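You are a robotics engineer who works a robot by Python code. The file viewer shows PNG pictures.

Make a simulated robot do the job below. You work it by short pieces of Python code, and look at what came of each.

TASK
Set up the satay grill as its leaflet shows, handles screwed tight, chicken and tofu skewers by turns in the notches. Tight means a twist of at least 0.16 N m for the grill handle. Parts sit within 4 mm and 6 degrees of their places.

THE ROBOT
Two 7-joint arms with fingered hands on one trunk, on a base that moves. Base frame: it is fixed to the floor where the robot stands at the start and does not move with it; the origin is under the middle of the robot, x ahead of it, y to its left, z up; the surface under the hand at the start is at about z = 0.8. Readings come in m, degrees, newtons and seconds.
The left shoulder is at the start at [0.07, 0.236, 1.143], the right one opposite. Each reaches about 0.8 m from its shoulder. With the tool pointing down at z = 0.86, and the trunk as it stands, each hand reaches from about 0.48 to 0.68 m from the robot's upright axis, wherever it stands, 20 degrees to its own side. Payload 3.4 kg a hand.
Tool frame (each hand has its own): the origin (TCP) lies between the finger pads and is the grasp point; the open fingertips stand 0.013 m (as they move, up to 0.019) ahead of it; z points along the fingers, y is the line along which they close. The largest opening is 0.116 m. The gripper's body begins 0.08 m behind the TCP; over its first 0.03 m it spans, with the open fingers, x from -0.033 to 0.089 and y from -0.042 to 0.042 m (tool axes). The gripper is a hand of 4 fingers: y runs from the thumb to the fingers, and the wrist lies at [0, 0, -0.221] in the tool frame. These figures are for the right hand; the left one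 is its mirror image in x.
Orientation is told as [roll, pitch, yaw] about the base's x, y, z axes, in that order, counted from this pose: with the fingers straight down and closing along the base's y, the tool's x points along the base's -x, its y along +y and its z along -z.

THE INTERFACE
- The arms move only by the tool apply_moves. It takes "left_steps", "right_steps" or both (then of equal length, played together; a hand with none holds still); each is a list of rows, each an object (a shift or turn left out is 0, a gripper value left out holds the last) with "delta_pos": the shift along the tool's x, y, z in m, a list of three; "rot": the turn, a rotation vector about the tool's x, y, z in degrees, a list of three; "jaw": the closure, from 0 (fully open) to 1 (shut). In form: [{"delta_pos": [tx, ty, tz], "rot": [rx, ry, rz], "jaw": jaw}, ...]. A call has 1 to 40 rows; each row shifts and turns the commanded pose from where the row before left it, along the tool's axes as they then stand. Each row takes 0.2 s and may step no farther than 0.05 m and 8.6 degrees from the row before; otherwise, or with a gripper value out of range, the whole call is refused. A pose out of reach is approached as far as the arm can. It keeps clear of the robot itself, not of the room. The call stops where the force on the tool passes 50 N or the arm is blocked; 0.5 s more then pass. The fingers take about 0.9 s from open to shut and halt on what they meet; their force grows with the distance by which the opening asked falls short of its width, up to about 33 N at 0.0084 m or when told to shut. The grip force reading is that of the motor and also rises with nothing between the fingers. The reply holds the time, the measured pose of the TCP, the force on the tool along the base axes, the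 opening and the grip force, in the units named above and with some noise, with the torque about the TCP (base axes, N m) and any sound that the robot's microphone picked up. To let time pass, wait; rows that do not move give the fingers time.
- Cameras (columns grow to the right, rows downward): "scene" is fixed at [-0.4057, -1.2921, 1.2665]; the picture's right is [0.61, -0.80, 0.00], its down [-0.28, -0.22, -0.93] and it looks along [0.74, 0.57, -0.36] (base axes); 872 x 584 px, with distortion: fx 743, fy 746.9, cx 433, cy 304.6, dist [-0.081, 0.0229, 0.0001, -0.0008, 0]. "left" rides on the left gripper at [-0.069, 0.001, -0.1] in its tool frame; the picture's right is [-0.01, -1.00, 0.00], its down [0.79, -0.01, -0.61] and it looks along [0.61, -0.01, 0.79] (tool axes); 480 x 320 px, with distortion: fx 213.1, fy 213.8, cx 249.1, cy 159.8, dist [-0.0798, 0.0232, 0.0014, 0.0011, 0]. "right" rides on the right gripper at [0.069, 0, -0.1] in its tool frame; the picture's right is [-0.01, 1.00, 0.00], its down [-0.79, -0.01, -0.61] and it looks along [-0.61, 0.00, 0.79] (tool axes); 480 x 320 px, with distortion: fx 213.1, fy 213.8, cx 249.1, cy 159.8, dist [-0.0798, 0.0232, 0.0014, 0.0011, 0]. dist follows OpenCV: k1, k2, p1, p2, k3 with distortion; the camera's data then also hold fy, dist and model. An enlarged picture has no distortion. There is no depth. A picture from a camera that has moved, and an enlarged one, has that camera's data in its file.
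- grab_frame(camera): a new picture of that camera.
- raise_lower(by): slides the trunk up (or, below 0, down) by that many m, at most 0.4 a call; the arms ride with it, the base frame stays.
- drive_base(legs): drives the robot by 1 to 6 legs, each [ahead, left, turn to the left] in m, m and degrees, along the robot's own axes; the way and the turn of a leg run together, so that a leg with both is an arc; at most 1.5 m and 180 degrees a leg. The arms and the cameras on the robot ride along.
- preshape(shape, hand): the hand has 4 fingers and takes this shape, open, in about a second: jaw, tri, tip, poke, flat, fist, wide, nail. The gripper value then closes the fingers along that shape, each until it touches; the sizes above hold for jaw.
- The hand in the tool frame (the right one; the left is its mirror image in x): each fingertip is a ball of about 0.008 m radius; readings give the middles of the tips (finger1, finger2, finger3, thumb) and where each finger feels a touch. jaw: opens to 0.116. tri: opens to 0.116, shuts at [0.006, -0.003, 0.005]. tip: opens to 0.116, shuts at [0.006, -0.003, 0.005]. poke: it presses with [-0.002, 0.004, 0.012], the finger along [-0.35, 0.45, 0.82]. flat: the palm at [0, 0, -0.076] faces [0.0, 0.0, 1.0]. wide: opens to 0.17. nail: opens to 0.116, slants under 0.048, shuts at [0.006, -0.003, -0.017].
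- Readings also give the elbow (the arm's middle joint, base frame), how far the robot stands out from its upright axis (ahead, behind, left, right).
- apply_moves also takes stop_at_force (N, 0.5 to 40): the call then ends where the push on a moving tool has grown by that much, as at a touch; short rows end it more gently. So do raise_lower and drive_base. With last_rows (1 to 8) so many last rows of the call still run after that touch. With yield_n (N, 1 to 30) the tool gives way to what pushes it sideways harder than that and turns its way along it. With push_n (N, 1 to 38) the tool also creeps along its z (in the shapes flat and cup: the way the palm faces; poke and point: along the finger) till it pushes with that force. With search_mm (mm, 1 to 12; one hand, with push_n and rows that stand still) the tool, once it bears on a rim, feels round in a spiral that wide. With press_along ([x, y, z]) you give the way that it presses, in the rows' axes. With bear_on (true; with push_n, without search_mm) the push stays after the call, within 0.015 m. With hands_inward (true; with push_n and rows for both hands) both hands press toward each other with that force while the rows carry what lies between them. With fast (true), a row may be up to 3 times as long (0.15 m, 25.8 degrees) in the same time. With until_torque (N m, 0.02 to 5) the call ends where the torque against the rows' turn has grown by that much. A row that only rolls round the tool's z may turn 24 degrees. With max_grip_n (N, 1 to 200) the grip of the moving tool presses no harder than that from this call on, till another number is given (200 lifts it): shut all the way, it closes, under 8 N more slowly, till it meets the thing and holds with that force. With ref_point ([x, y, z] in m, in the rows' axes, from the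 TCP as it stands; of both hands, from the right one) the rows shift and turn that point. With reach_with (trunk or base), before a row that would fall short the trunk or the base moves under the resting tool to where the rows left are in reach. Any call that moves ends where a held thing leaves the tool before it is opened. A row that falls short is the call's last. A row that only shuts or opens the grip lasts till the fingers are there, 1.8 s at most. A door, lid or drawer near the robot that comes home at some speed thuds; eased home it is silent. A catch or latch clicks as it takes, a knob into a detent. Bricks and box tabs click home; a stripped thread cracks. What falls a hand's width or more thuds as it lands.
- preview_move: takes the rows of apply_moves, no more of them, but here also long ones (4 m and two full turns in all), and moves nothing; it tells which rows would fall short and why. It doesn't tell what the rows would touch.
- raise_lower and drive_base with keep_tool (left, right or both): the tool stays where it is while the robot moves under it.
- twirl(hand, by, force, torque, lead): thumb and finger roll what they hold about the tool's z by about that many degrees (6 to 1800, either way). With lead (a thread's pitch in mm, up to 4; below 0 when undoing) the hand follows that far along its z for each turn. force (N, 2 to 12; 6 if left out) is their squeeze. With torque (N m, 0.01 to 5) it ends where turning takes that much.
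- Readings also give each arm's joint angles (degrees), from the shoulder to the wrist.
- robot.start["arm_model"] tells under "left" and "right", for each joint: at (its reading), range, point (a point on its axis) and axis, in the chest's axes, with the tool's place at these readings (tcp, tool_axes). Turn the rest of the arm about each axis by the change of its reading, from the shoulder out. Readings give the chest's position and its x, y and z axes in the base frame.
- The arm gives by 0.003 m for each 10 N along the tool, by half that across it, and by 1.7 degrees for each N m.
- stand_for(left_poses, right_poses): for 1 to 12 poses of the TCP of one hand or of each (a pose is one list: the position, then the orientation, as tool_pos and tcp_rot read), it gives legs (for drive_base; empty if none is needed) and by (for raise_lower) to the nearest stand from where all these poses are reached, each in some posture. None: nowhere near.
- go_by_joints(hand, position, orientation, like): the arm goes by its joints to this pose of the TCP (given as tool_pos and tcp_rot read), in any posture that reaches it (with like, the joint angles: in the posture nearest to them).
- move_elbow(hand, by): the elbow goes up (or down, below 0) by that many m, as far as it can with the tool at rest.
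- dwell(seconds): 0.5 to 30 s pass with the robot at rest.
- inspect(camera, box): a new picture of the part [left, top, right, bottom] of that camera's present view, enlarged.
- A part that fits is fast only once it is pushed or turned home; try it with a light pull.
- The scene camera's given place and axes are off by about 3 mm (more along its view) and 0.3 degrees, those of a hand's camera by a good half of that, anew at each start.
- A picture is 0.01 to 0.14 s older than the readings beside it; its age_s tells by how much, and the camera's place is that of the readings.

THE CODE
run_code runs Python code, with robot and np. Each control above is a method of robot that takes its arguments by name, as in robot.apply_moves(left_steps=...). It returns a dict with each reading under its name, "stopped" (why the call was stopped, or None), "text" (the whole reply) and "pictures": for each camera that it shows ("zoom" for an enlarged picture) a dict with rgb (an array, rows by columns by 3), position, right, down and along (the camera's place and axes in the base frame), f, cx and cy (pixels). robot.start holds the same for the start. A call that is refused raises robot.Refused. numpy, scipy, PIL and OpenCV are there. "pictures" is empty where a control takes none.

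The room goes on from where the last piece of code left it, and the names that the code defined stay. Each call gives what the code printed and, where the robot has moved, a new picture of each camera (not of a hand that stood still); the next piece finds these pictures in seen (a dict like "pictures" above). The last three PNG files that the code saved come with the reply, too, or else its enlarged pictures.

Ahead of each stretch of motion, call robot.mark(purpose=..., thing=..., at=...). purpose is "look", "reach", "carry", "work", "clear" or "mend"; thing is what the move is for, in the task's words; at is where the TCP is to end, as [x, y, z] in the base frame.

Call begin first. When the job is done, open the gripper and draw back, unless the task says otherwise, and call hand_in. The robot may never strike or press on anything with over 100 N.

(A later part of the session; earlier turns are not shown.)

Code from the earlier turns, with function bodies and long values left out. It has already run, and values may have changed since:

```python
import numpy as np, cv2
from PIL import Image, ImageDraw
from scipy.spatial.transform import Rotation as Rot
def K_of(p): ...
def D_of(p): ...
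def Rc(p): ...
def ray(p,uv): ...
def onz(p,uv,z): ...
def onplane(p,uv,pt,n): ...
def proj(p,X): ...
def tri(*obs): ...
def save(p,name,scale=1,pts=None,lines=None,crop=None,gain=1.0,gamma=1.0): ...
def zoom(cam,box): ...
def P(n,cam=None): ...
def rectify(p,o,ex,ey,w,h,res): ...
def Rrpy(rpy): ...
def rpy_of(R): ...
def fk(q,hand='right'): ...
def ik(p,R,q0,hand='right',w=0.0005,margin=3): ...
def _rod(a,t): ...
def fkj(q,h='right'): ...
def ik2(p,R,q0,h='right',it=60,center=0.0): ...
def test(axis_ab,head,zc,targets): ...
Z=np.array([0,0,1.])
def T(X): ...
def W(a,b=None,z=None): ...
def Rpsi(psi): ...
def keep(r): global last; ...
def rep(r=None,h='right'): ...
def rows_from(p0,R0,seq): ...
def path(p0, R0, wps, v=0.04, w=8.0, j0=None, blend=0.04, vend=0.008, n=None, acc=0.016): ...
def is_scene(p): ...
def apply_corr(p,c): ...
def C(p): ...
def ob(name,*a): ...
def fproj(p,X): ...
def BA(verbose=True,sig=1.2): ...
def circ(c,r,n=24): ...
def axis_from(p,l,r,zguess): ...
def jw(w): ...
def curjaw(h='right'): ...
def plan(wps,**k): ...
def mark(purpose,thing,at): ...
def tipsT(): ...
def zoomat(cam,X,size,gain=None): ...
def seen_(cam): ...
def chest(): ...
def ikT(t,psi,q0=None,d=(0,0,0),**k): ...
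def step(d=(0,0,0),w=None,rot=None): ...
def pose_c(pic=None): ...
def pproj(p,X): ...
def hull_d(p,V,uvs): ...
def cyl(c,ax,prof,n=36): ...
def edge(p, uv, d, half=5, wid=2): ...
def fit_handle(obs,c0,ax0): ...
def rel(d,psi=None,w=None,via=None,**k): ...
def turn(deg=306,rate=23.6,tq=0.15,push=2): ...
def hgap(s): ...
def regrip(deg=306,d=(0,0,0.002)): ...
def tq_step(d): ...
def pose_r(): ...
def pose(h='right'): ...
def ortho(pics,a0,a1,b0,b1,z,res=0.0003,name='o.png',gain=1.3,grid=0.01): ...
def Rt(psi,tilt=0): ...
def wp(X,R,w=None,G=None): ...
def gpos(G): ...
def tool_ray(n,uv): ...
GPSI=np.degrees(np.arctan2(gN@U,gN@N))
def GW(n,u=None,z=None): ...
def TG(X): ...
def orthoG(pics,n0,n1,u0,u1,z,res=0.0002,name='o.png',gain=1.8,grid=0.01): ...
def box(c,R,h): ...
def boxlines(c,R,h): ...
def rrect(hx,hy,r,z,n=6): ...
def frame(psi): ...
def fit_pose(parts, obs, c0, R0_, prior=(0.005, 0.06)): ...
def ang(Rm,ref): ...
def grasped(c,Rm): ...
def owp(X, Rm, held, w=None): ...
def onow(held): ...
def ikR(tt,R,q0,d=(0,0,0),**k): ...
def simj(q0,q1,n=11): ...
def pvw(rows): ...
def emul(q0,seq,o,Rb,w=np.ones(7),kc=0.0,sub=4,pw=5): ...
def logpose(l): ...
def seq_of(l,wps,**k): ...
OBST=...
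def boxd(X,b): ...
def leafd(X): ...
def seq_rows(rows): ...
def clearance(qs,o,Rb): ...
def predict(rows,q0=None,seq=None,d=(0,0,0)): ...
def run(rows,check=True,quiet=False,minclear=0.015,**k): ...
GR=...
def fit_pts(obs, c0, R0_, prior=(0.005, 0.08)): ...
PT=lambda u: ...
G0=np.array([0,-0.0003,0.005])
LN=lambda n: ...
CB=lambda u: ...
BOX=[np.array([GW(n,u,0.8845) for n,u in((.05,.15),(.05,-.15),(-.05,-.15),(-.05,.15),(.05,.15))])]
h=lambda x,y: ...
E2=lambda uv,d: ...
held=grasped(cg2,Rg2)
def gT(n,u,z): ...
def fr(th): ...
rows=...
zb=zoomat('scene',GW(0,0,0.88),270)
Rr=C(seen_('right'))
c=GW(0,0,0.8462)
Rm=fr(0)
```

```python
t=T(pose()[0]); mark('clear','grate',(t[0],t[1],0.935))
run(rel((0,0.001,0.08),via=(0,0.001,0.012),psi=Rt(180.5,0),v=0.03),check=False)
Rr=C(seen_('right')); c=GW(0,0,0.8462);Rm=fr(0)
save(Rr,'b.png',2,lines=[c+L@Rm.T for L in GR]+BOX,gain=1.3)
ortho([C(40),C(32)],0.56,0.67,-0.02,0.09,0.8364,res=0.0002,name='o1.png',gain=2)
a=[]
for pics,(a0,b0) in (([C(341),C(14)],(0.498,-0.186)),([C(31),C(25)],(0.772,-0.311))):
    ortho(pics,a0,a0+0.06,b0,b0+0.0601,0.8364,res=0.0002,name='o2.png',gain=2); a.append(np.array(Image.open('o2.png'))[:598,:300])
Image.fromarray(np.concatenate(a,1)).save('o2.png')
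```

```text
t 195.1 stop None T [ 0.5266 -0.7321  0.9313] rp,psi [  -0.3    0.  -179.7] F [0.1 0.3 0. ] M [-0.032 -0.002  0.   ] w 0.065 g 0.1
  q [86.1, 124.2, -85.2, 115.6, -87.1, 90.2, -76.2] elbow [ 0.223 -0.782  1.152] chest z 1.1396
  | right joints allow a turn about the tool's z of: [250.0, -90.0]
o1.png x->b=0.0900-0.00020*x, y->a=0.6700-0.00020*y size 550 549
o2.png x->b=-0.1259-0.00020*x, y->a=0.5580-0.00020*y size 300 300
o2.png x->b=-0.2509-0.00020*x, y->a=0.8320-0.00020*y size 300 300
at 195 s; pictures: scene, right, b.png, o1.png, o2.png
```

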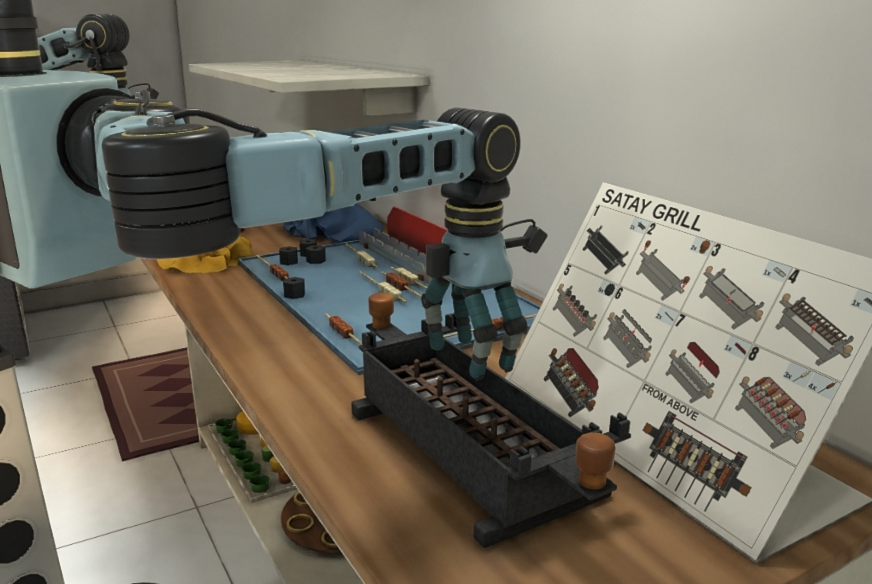

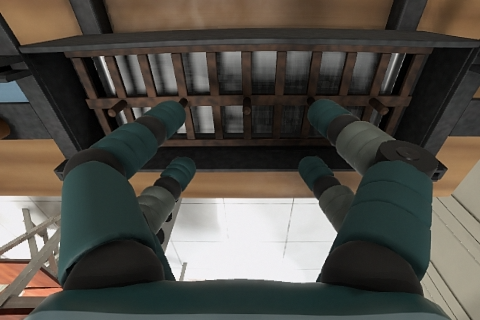

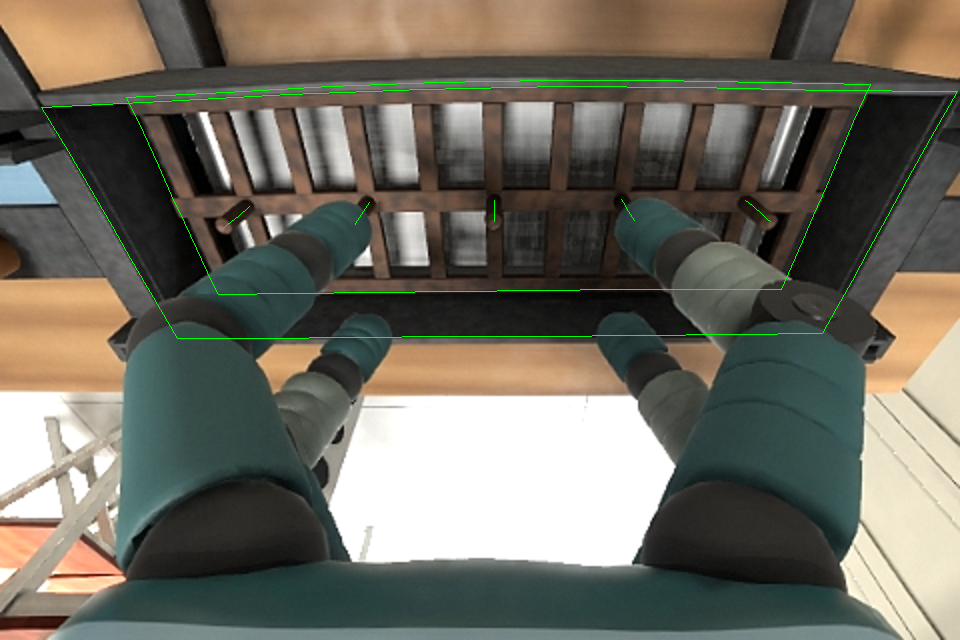

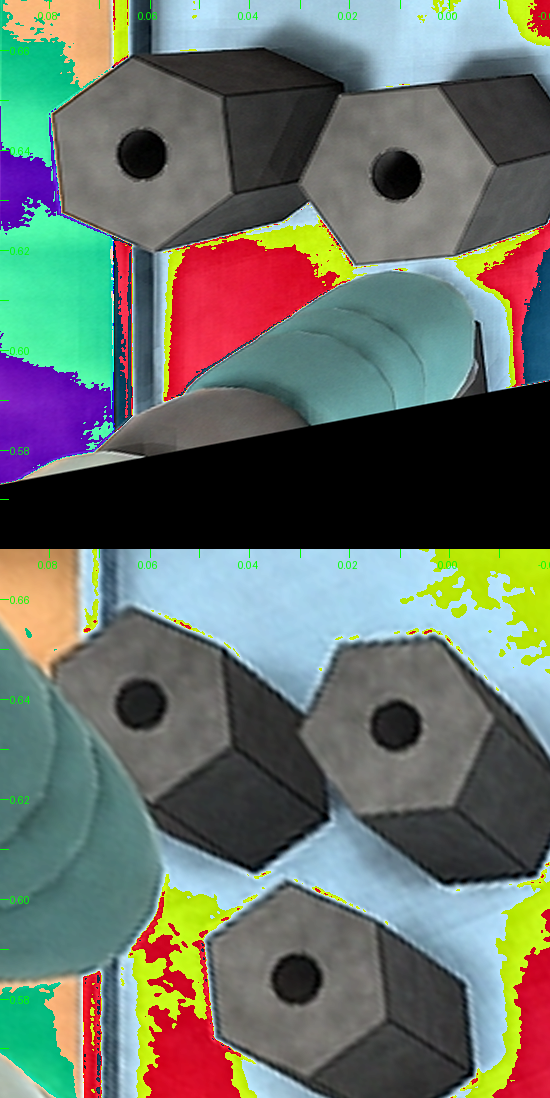

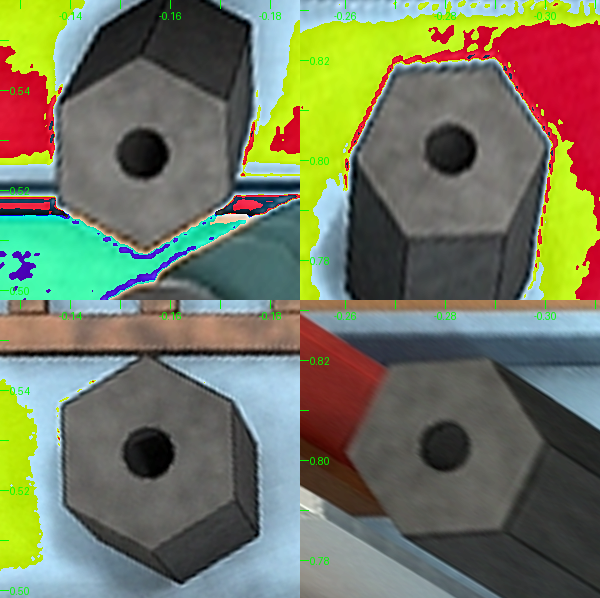

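```python
COAL={'A':(0.5278,-0.1552,1.5),'B':(0.5842,0.0308,5.4),'C':(0.6392,0.0618,5.3),'D':(0.635,0.0107,-25.6),'E':(0.8025,-0.2805,-28.2)}
def hexv(r,z,a0=0): 
    t=np.radians(np.arange(7)*60+a0); return np.c_[r*np.cos(t),r*np.sin(t),z+0*t]
COALM=[hexv(.0196,0),hexv(.0196,.0277),np.array(cyl([0,0,.0277],Z,[(0,.005)])[0])]
cA=COAL['A']
mark('reach','coal',(cA[0],cA[1],0.83))
rows=plan([((0.55,-0.63,0.965),165,0.055),((0.565,-0.43,0.955),125,0.045),((cA[0],cA[1]-0.01,0.905),90+cA[2],0.036),((cA[0],cA[1],0.87),90+cA[2],0.036),((cA[0],cA[1],0.83),90+cA[2],0.036)],blend=0.04)
run(rows); print(T(pose()[0]))
za=zoomat('right',W(cA[0],cA[1],0.83),180)
save(za,'a.png',2,lines=[W(cA[0],cA[1],0.8087)+L@frame(cA[2]).T for L in COALM],gain=1.4)
```

```text
pred q [78, 18, -90, 88, -101, 86, 91] elbow [ 0.512 -0.458  1.083] err 0.0 clear {'table': (0.057, 'palm'), 'hL': (0.087, 'elbow'), 'grill': (0.116, 'palm')}
t 200.2 stop None T [ 0.5243 -0.1557  0.828 ] rp,psi [ 0.2  0.3 92.1] F [ 0.6 -0.4 -0.4] M [0.015 0.017 0.   ] w 0.0369 g 0.0
  q [77.5, 18.6, -90.0, 88.8, -101.7, 85.9, 91.3] elbow [ 0.515 -0.46   1.077] chest z 1.1363
  | right joints allow a turn about the tool's z of: [80.0, -260.0]
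[ 0.5246 -0.1555  0.8282]
at 200 s; pictures: scene, right, a.png
```

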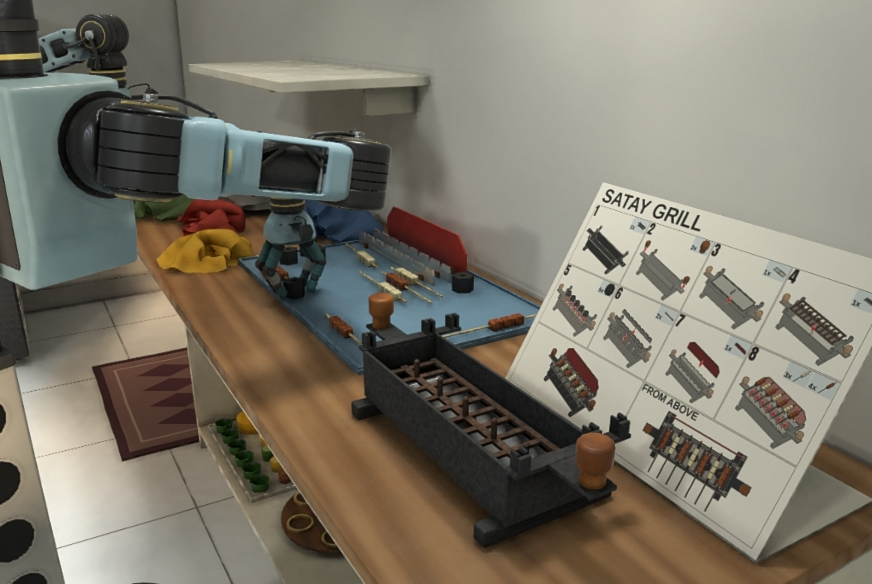

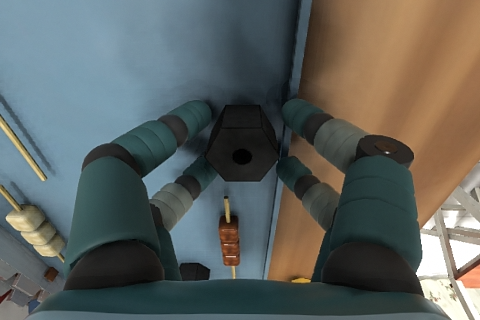

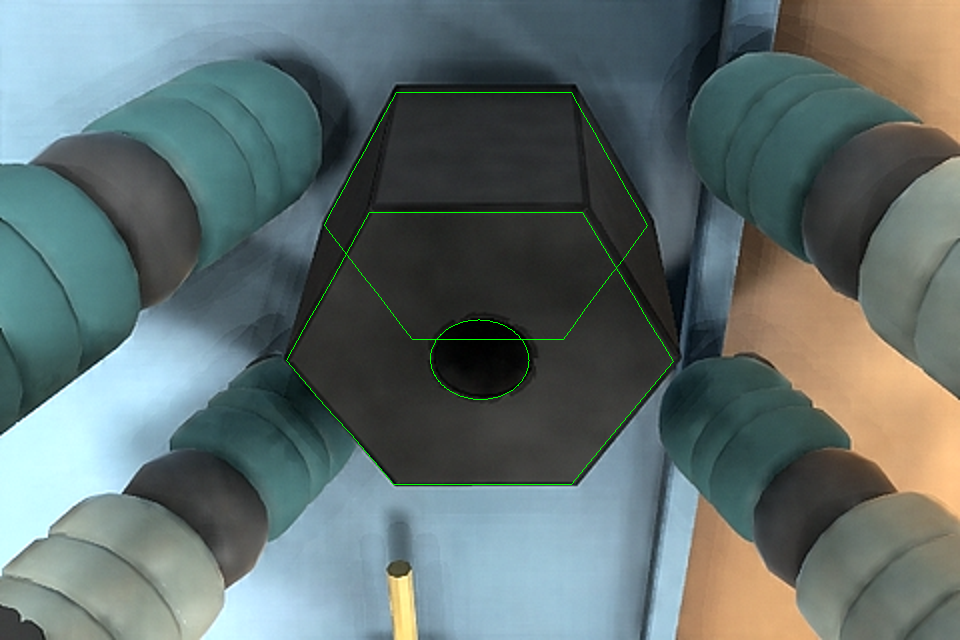

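```python
from scipy import ndimage as ndi
def find_hole(z,X):
    u=pproj(z,X)[0]; g=ndi.gaussian_filter(np.asarray(z['rgb']).astype(float).mean(2),1.0)
    rp=0.005*z['f']/np.linalg.norm(X-z['position'])
    yy,xx=np.mgrid[:g.shape[0],:g.shape[1]]
    t=np.linspace(0,2*np.pi,48,endpoint=False);ring=lambda c,r:pproj(z,c+r*np.c_[np.cos(t),np.sin(t),0*t])
    def score(c):
        a=ring(c,0.0042);b=ring(c,0.0060)
        return (ndi.map_coordinates(g,[b[:,1],b[:,0]],order=1)-ndi.map_coordinates(g,[a[:,1],a[:,0]],order=1)).clip(-8,12).mean()
    best=X
    for st,n in ((0.0006,7),(0.00015,4)):
        cs=[best+[i*st,j*st,0] for i in range(-n,n+1) for j in range(-n,n+1)]
        sc=[score(c) for c in cs];best=cs[int(np.argmax(sc))]
    return best,max(sc)
def coal_close(name):
    c=COAL[name];z=zoomat('right',W(c[0],c[1],0.83),180)
    X,s=find_hole(z,W(c[0],c[1],0.8364));p,R=pose_c();off=T(X-(p+R@G0));print('hole',T(X),'score',round(s,1),'off',off)
    assert np.hypot(*off[:2])<0.006 and s>3
    run([step((off[0],off[1],0.830-T(p)[2]),0.030),{'jaw':1.0},{}],check=False,max_grip_n=10,quiet=True);print(last['right_fingertips'],last.get('right_touch'))
def coal_held(name):
    p,R=pose_c();c=COAL[name];z=zoomat('right',p+R@[0,0,0.0],180)
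    X,s=find_hole(z,np.r_[(p+R@G0)[:2],0.8364+0.001]);X=X-[0,0,0.0277]
    hd=grasped(X,frame(c[2]));print('held',hd[0],round(s,1))
    save(z,'a.png',2,lines=[X+L@frame(c[2]).T for L in COALM],gain=1.4)
    return hd
coal_close('A'); held=coal_held('A')
```

```text
hole [ 0.5272 -0.1554  0.8364] score 12.0 off [ 0.002  -0.0002  0.0129]
[[0.0182, 0.0154, 0.0059], [-0.019, 0.0174, 0.0035], [-0.02, -0.0141, 0.0067], [0.0178, -0.0181, 0.0049]] [[0.0129, 0.0118, 0.007], None, [-0.0131, -0.0115, 0.0065], None]
held [0.001  0.0001 0.021 ] 12.0
at 202 s; pictures: scene, right, a.png
```

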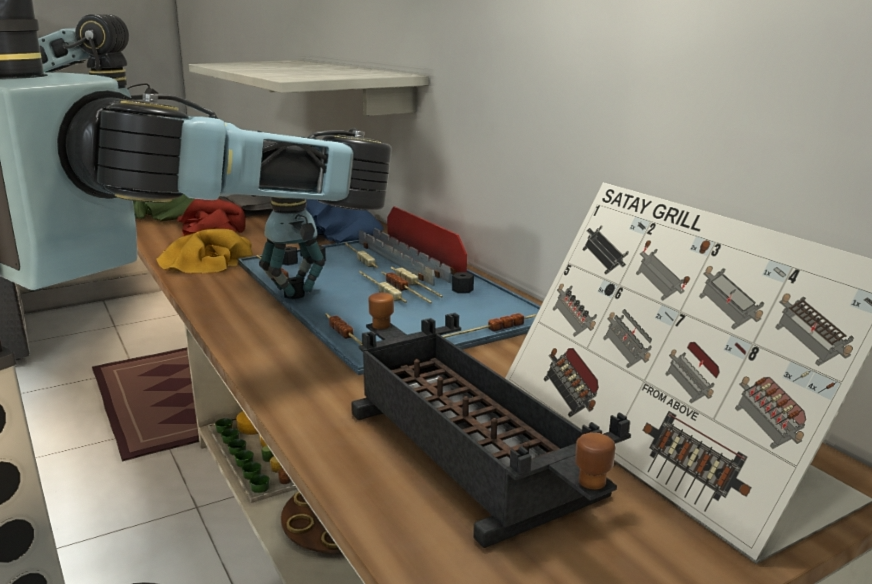

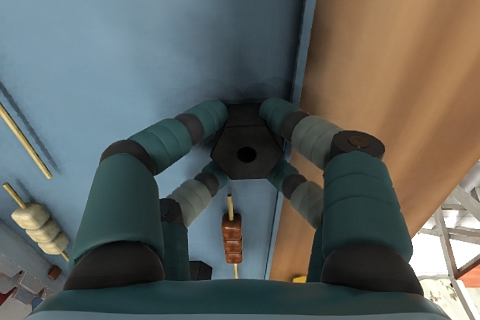

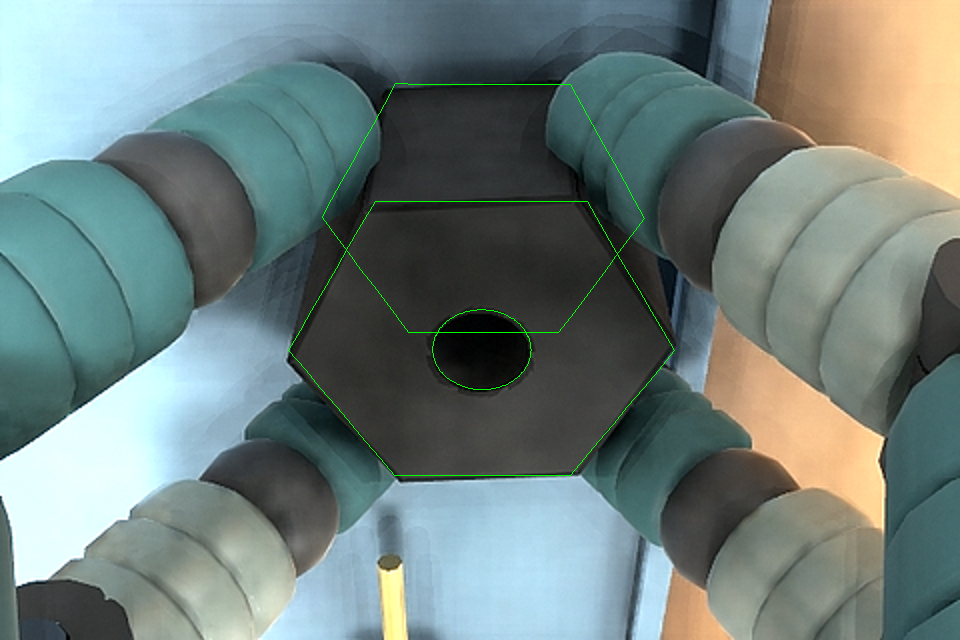

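```python
rep()
run([{'jaw':1.0},{}],check=False,max_grip_n=18); print(last['right_fingertips'])
held=coal_held('A')
```

```text
t 201.9 stop None T [ 0.5282 -0.1554  0.8304] rp,psi [ 0.2  0.3 92.1] F [-0.   0.5  2.8] M [-0.005 -0.013  0.   ] w 0.0132 g 0.1
  q [77.7, 18.6, -89.8, 88.5, -101.5, 86.1, 90.9] elbow [ 0.516 -0.462  1.079] chest z 1.1363
  | right_touch: [[0.0129, 0.0118, 0.007], -, [-0.0131, -0.0115, 0.0065], -]
  | right joints allow a turn about the tool's z of: [80.0, -260.0]
t 202.9 stop None T [ 0.5283 -0.1552  0.8292] rp,psi [ 0.2  0.2 92.1] F [-0.3  0.6  0.9] M [0.046 0.019 0.02 ] w 0.011 g 18.7
  q [77.7, 18.6, -89.9, 88.5, -101.5, 86.1, 90.9] elbow [ 0.516 -0.464  1.08 ] chest z 1.1363
  | right_touch: [[0.0142, 0.0102, 0.0051], [-0.0136, 0.0092, 0.0027], [-0.0141, -0.0099, 0.0059], [0.0159, -0.0095, 0.0028]]
  | right joints allow a turn about the tool's z of: [80.0, -260.0]
[[0.0192, 0.012, 0.0061], [-0.0189, 0.012, 0.0031], [-0.0192, -0.0125, 0.0062], [0.0192, -0.0122, 0.0025]]
held [ 0.0022 -0.      0.0191] 12.0
at 203 s; pictures: scene, a.png
```

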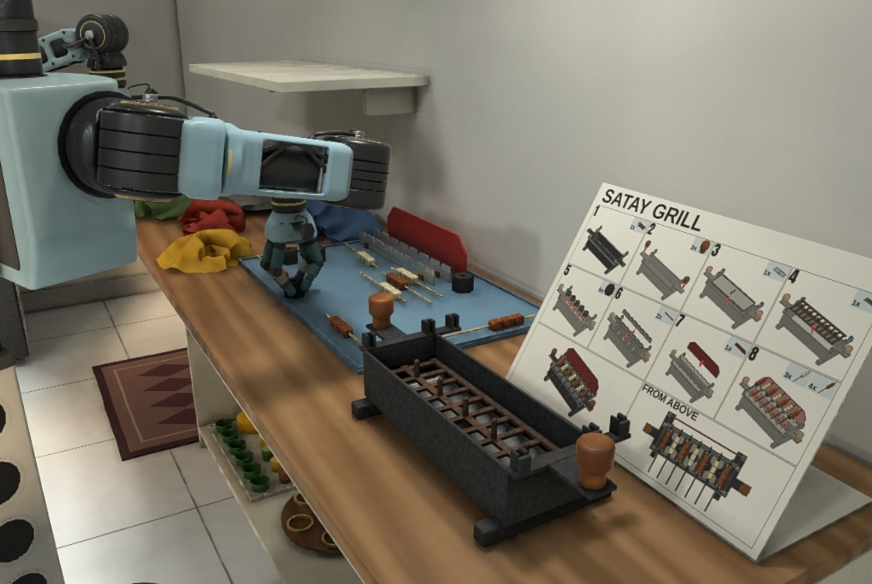

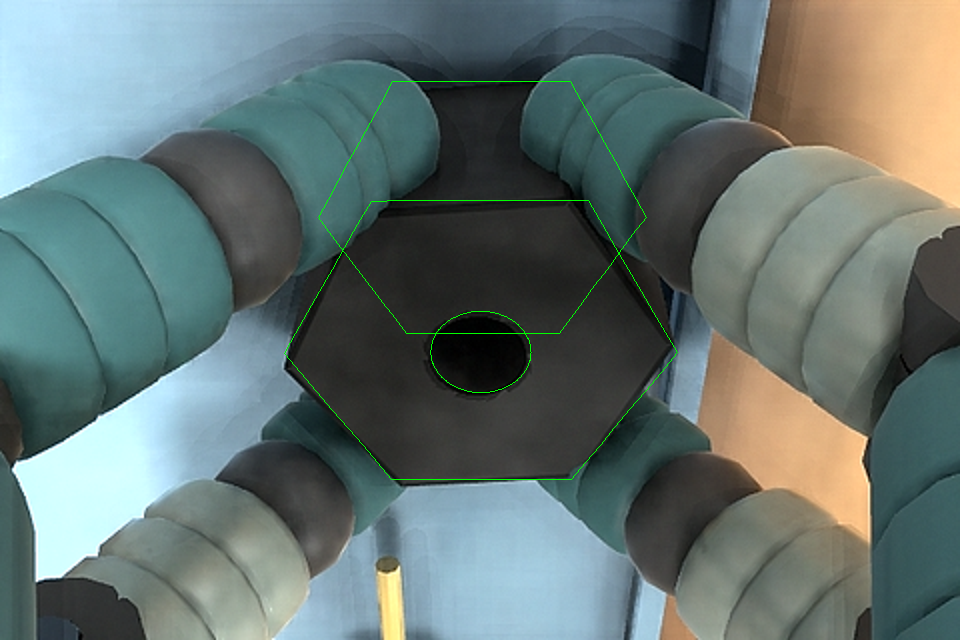

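```python
PEGU={1:.112,2:.056,3:0,4:-.056,5:-.112}
def pegT(k,z): return gT(0.0,0.0005+PEGU[k],z)
held=(np.array([0.0012,0,0.020]),held[1])
mark('carry','coal',pegT(5,0.872))
c,Rm=onow(held);t=T(c)
rows=plan([owp((t[0]+0.005,t[1]-0.01,0.89),Rm,held),owp((0.555,-0.44,0.945),frame(GPSI),held),owp((0.54,-0.60,0.945),frame(GPSI),held),owp(pegT(5,0.925),frame(GPSI),held),owp(pegT(5,0.884),frame(GPSI),held)],blend=0.04)
run(rows)
def coal_look(k):
    c,Rm=onow(held);print('est',TG(c))
    zb=zoomat('scene',GW(0,PEGU[k],0.89),145);za=zoomat('right',c+[0,0,0.02],180)
    pl=cyl(W(pegT(k,0.8512)),Z,[(0,.0035),(.0205,.0035),(.0225,.002)])
    save(zb,'a.png',1,lines=[c+L@Rm.T for L in COALM]+pl,gain=1.6);save(za,'b.png',2,lines=[c+L@Rm.T for L in COALM],gain=1.6)
    return za,zb
za,zb=coal_look(5)
```

```text
pred q [85, 124, -90, 94, -88, 86, -8] elbow [ 0.225 -0.777  1.148] err 0.0 clear {'hR': (0.059, 'cam'), 'table': (0.066, 'palm'), 'grill': (0.085, 'palm')}
t 208.9 stop None T [ 0.5197 -0.8417  0.9041] rp,psi [ 0.1  0.2 91. ] F [-0.3  0.7 -0.7] M [ 0.024  0.021 -0.02 ] w 0.0094 g 18.3
  q [84.9, 124.8, -91.1, 95.7, -87.8, 84.5, -7.5] elbow [ 0.223 -0.78   1.155] chest z 1.1434
  | right_touch: [[0.0143, 0.0088, 0.0055], [-0.0137, 0.0078, 0.0035], [-0.0152, -0.0101, 0.0062], [0.0161, -0.0088, 0.0031]]
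  | right joints allow a turn about the tool's z of: [180.0, -160.0]
est [-0.0043 -0.112   0.8846]
at 209 s; pictures: scene, right, a.png, b.png
```

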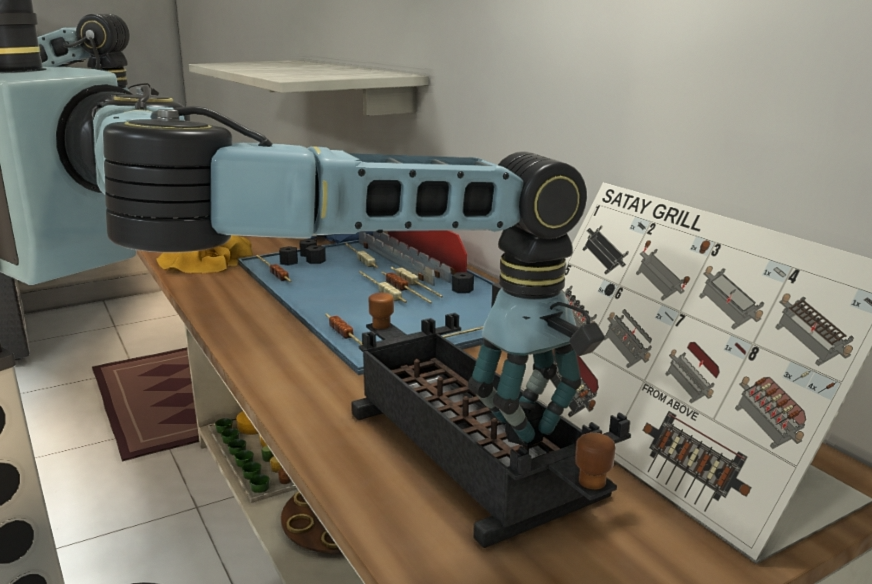

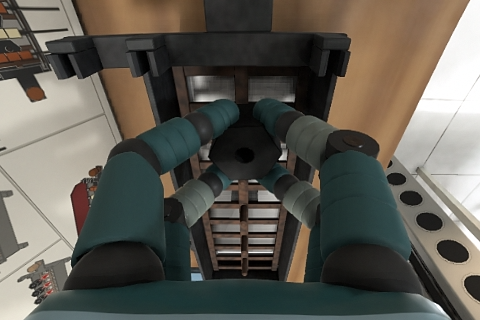

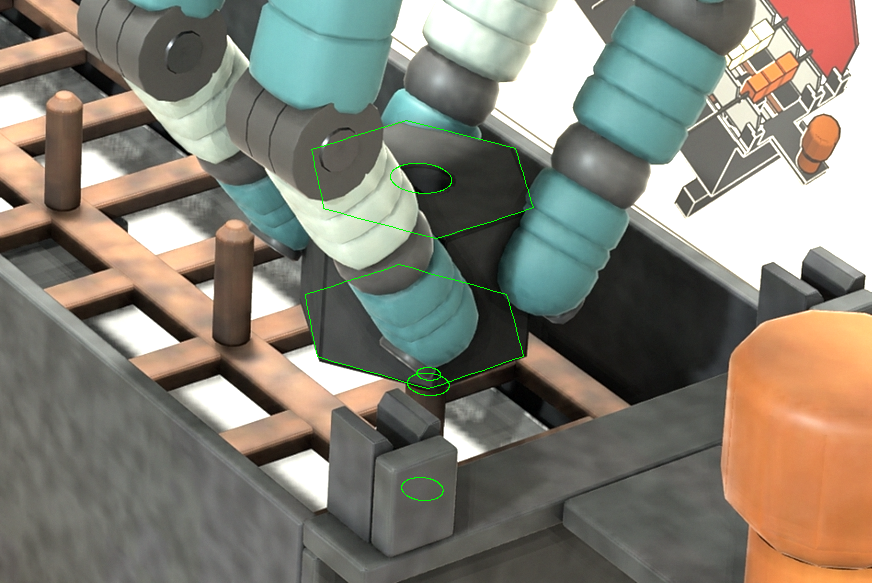

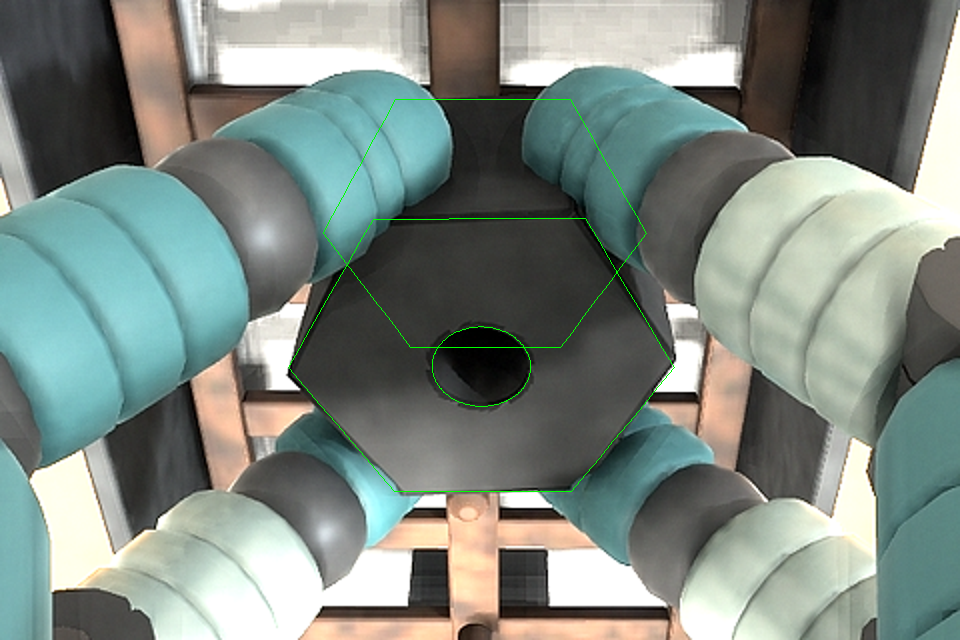

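```python
held=(held[0],held[1]@Rot.from_euler('z',2,degrees=True).as_matrix())
def coal_down(k,dn=0,du=0):
    tg=lambda z:gT(-0.0004+dn,0.0005+du+PEGU[k],z)
    rows=plan([owp(tg(0.880),frame(GPSI),held),owp(tg(0.870),frame(GPSI),held),owp(tg(0.847),frame(GPSI),held)],v=0.005,acc=0.004,vend=0.002,blend=0.002)
    run(rows,stop_at_force=3,check=False)
    c,Rm=onow(held);print('est',TG(c)); return TG(c)
coal_down(5); za,zb=coal_look(5)
```

```text
t 211.3 stop stopped in row 9 (right hand): the force on the tool changed by as much as was asked; the commanded pose now lies on the row's line, as far along as the tool got T [ 0.5236 -0.8407  0.8727] rp,psi [ 0.1  0.1 89.1] F [ 0.3 -0.2  0. ] M [ 0.008 -0.018  0.01 ] w 0.0093 g 17.6
  q [85.7, 122.9, -96.9, 94.2, -88.5, 79.5, -5.3] elbow [ 0.231 -0.784  1.151] chest z 1.1437
  | right_touch: [[0.0149, 0.0089, 0.0064], [-0.013, 0.008, 0.003], [-0.0148, -0.0097, 0.0065], [0.0163, -0.0096, 0.0032]]
  | right joints allow a turn about the tool's z of: [170.0, -160.0]
  | stopped in row 9 (right hand): the force on the tool changed by as much as was asked; the commanded pose now lies on the row's line, as far along as the tool got
est [ 0.0004 -0.1107  0.8531]
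est [ 0.0004 -0.1107  0.8531]
at 211 s; pictures: scene, right, a.png, b.png
```

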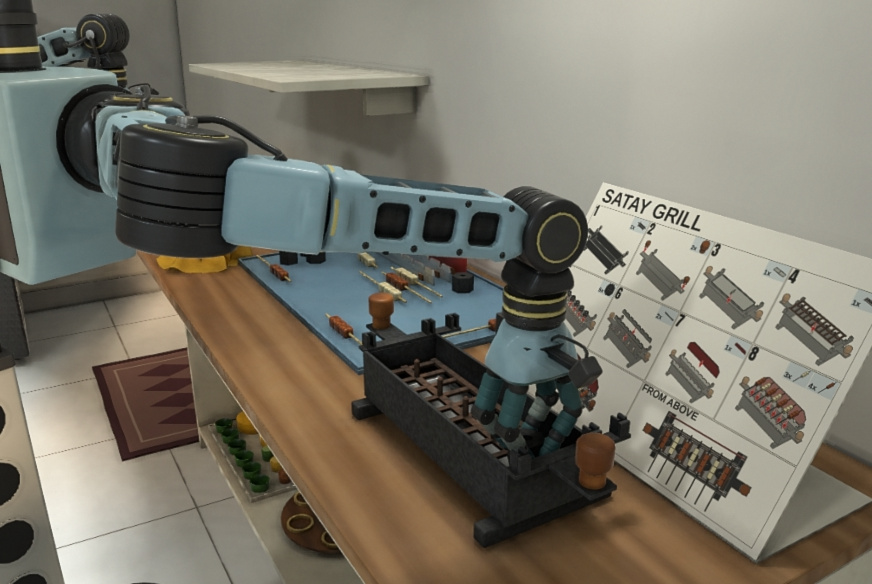

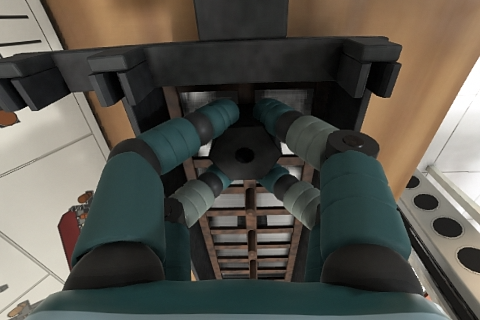

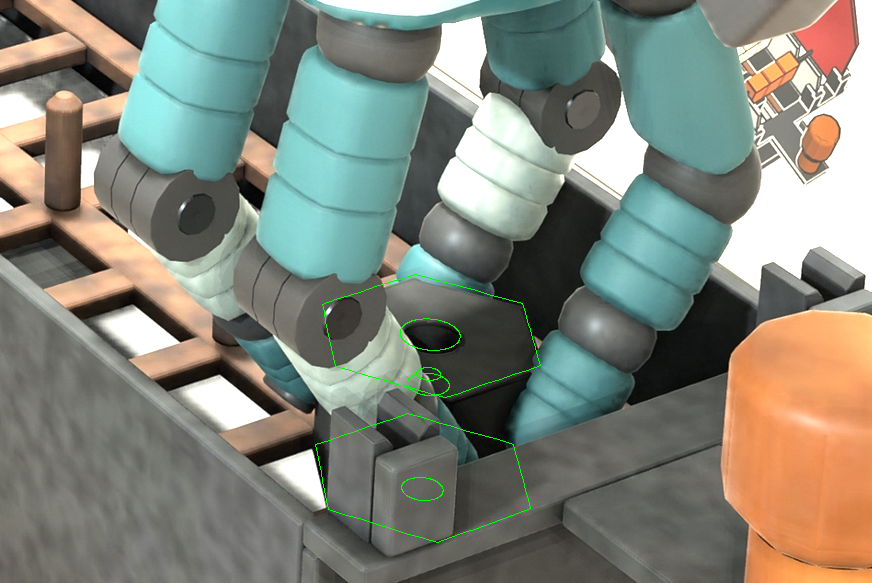

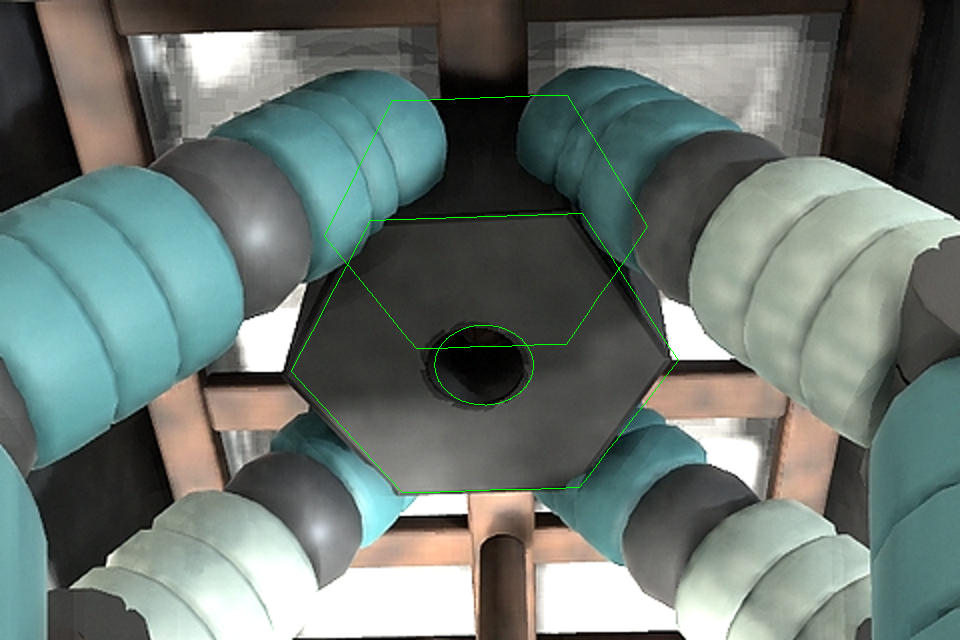

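```python
def release(thing,w,ztop,**k):
    t=T(pose()[0]); mark('clear',thing,(t[0],t[1],ztop))
    run([{'jaw':jw(w)}]+rel((0,0,ztop-t[2]),v=0.035,vend=0.012,**k),check=False,quiet=True)
release('coal',0.034,0.945)
def finger_pts(w):
    y=w/2+0.008;sl=np.radians(35*(1-(y-0.008)/0.058));o=[]
    for sx in(-1,1):
        for sy in(-1,1):
            for s in np.linspace(0,0.05,8): o.append([sx*.019,sy*(y+s*np.sin(sl)),0.005-s*np.cos(sl),0.008+(0.001 if s>0.005 else 0)+(0.003 if s>0.04 else 0)])
    return np.array(o)
def hexd(X,c):
    d=X[:,:2]-np.array(c[:2]);a=np.radians(c[2]+30+60*np.arange(6));r=(d@np.array([np.cos(a),np.sin(a)])).max(1)-0.017
    return np.hypot(np.maximum(r,0),np.maximum(X[:,2]-0.8364,0))+np.minimum(r,0)*(X[:,2]<0.8364)
def fclear(t,R,w,hexes=(),boxes=()):
    F=finger_pts(w);X=np.array(t)+T(F[:,:3]@R.T)
    return round(1000*min([(hexd(X,c)-F[:,3]).min() for c in hexes]+[(boxd(X,b)-F[:,3]).min() for b in boxes]),1)
RAILB=[((0.768,-0.236,0.8),(0.774,0.09,0.845)),((0.802,-0.236,0.8),(0.808,0.09,0.845)),((0.862,-0.2,0.8),(0.868,0.125,0.892))]
for nm,oth in (('E',''),('D','BC'),('B','C'),('B','CD'),('C','BD'),('D','C')):
    c=COAL[nm];print(nm,oth,[(round(90+c[2]+k*60),fclear((c[0],c[1],0.83),Rpsi(90+c[2]+k*60),0.034,[COAL[o] for o in oth],RAILB)) for k in (-1,0,1)])
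print(last['robot x, y, heading'])
```

```text
E  [(2, np.float64(4.1)), (62, np.float64(3.9)), (122, np.float64(6.9))]
D BC [(4, np.float64(-5.8)), (64, np.float64(-0.7)), (124, np.float64(-6.6))]
B C [(35, np.float64(17.8)), (95, np.float64(0.6)), (155, np.float64(0.6))]
B CD [(35, np.float64(-7.6)), (95, np.float64(-7.2)), (155, np.float64(0.6))]
C BD [(35, np.float64(-8.3)), (95, np.float64(0.6)), (155, np.float64(-7.4))]
D C [(4, np.float64(-5.8)), (64, np.float64(3.5)), (124, np.float64(-6.6))]
[-0.0328, -0.324, 0.3]
at 213 s; pictures: scene, right
```

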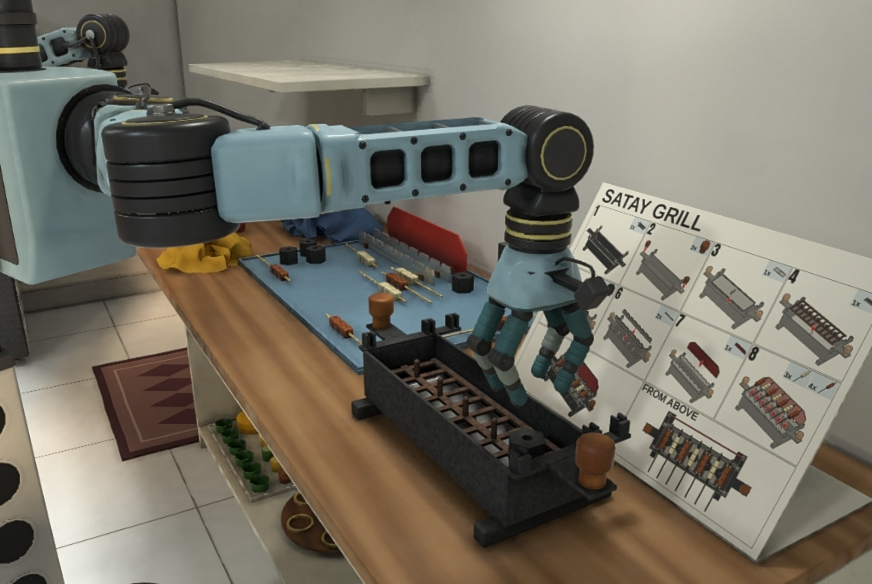

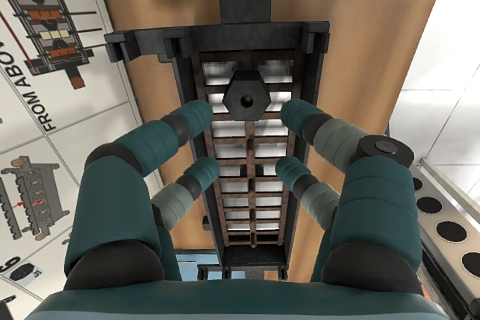

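```python
for nm,oth in (('E',''),('D','BC'),('B','CD'),('C','BD'),('B','C'),('D','C'),('C','D'),('C','B'),('B','D'),('D','B')):
    c=COAL[nm];print(nm,oth,[(round(90+c[2]+k*30),float(fclear((c[0],c[1],0.832),Rpsi(90+c[2]+k*30),0.028 if k%2==0 else 0.030,[COAL[o] for o in oth],RAILB))) for k in (-2,-1,0,1,2,3)])
za=zoomat('right',GW(0,-0.112,0.879),140); X,s=find_hole(za,GW(0,-0.112,0.879)); print(TG(X),s)
save(za,'a.png',2,lines=[X-[0,0,.0277]+L@frame(GPSI).T for L in COALM[1:]],gain=1.6)
```

```text
E  [(2, 6.3), (32, -1.9), (62, 6.2), (92, 17.4), (122, 6.9), (152, -1.8)]
D BC [(4, -2.6), (34, -7.6), (64, 1.0), (94, -4.6), (124, -4.4), (154, -6.6)]
B CD [(35, -5.6), (65, 4.4), (95, -4.2), (125, 0.7), (155, 3.2), (185, 3.7)]
C BD [(35, -7.0), (65, 3.3), (95, 3.2), (125, -5.6), (155, -4.6), (185, -1.7)]
B C [(35, 17.8), (65, 6.1), (95, 3.2), (125, 7.6), (155, 3.2), (185, 7.7)]
D C [(4, -2.6), (34, -7.6), (64, 2.1), (94, 5.9), (124, -4.4), (154, -6.6)]
C D [(35, -7.0), (65, 3.3), (95, 8.9), (125, -5.6), (155, -4.6), (185, -1.7)]
C B [(35, 17.8), (65, 6.1), (95, 3.2), (125, 7.7), (155, 3.2), (185, 7.7)]
B D [(35, -5.6), (65, 4.4), (95, -4.2), (125, 0.7), (155, 15.3), (185, 3.7)]
D B [(4, 0.5), (34, -4.6), (64, 1.0), (94, -4.6), (124, -1.5), (154, 10.2)]
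[-0.     -0.1099  0.879 ] 12.0
at 213 s; pictures: a.png
```

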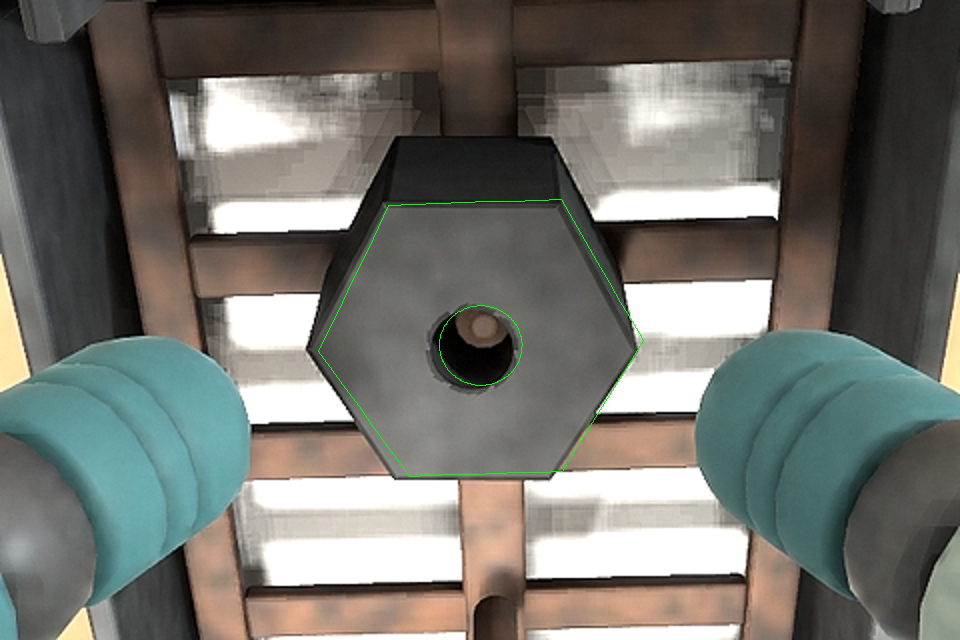

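```python
OBST['shelf']=((0.56,0.03,1.14),(0.95,0.85,1.162)); OBST['brk']=((0.76,0.06,1.08),(0.95,0.85,1.15))
import inspect as _i
def clearance(qs,o,Rb):
    worst={}
    for q in qs:
        P_,R_,ps,_=fkj(q);ps=o+ps@Rb.T;P_=o+Rb@P_;R_=Rb@R_
        sph=[(ps[3],0.075,'elbow'),(ps[5],0.042,'wrist'),(P_+R_@[0.069,0,-0.105],0.025,'cam'),(P_+R_@[0,0,-0.11],0.043,'palm')]+[(ps[3]+(ps[5]-ps[3])*s,rr,'fore') for s,rr in ((.25,.052),(.5,.045),(.75,.04))]+[(ps[1]+(ps[3]-ps[1])*s,0.06,'upper') for s in (.4,.7)]
        X=T(np.array([s[0] for s in sph]));rad=np.array([s[1] for s in sph])
        for k,d in [(k,boxd(X,b)) for k,b in OBST.items()]+[('leaf',leafd(X))]:
            d=d-rad;i=d.argmin()
            if d[i]<worst.get(k,(9,))[0]: worst[k]=(round(float(d[i]),3),sph[i][2])
    return dict(sorted(worst.items(),key=lambda x:x[1][0])[:3])
def drive_to(a,b,**k):
    x,y,hd=last['robot x, y, heading'];d=W(a,b,0)-np.array([x,y,0]);hh=np.radians(hd)
    leg=[float(d[0]*np.cos(hh)+d[1]*np.sin(hh)),float(-d[0]*np.sin(hh)+d[1]*np.cos(hh)),0]
    r=keep(robot.drive_base(legs=[leg],**k)); rep(); x,y,hd=r['robot x, y, heading']; print('axis',T([x,y,0]),hd,'left',T(r['left_tool_pos']))
cE=COAL['E']; mark('reach','coal',(cE[0],cE[1],0.83))
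drive_to(0.193,-0.15)
```

```text
t 215.7 stop None T [ 0.6249 -0.6853  0.9439] rp,psi [ 0.3  0.  88.8] F [-0.2  0.5 -0.5] M [ 0.011 -0.028  0.   ] w 0.035 g 0.1
  q [84.8, 124.0, -84.1, 94.7, -87.0, 91.5, -5.4] elbow [ 0.326 -0.619  1.158] chest z 1.1443
axis [ 0.1961 -0.1556  0.    ] -0.1 left [0.3945 0.2187 1.0291]
at 216 s; pictures: scene, right, left
```

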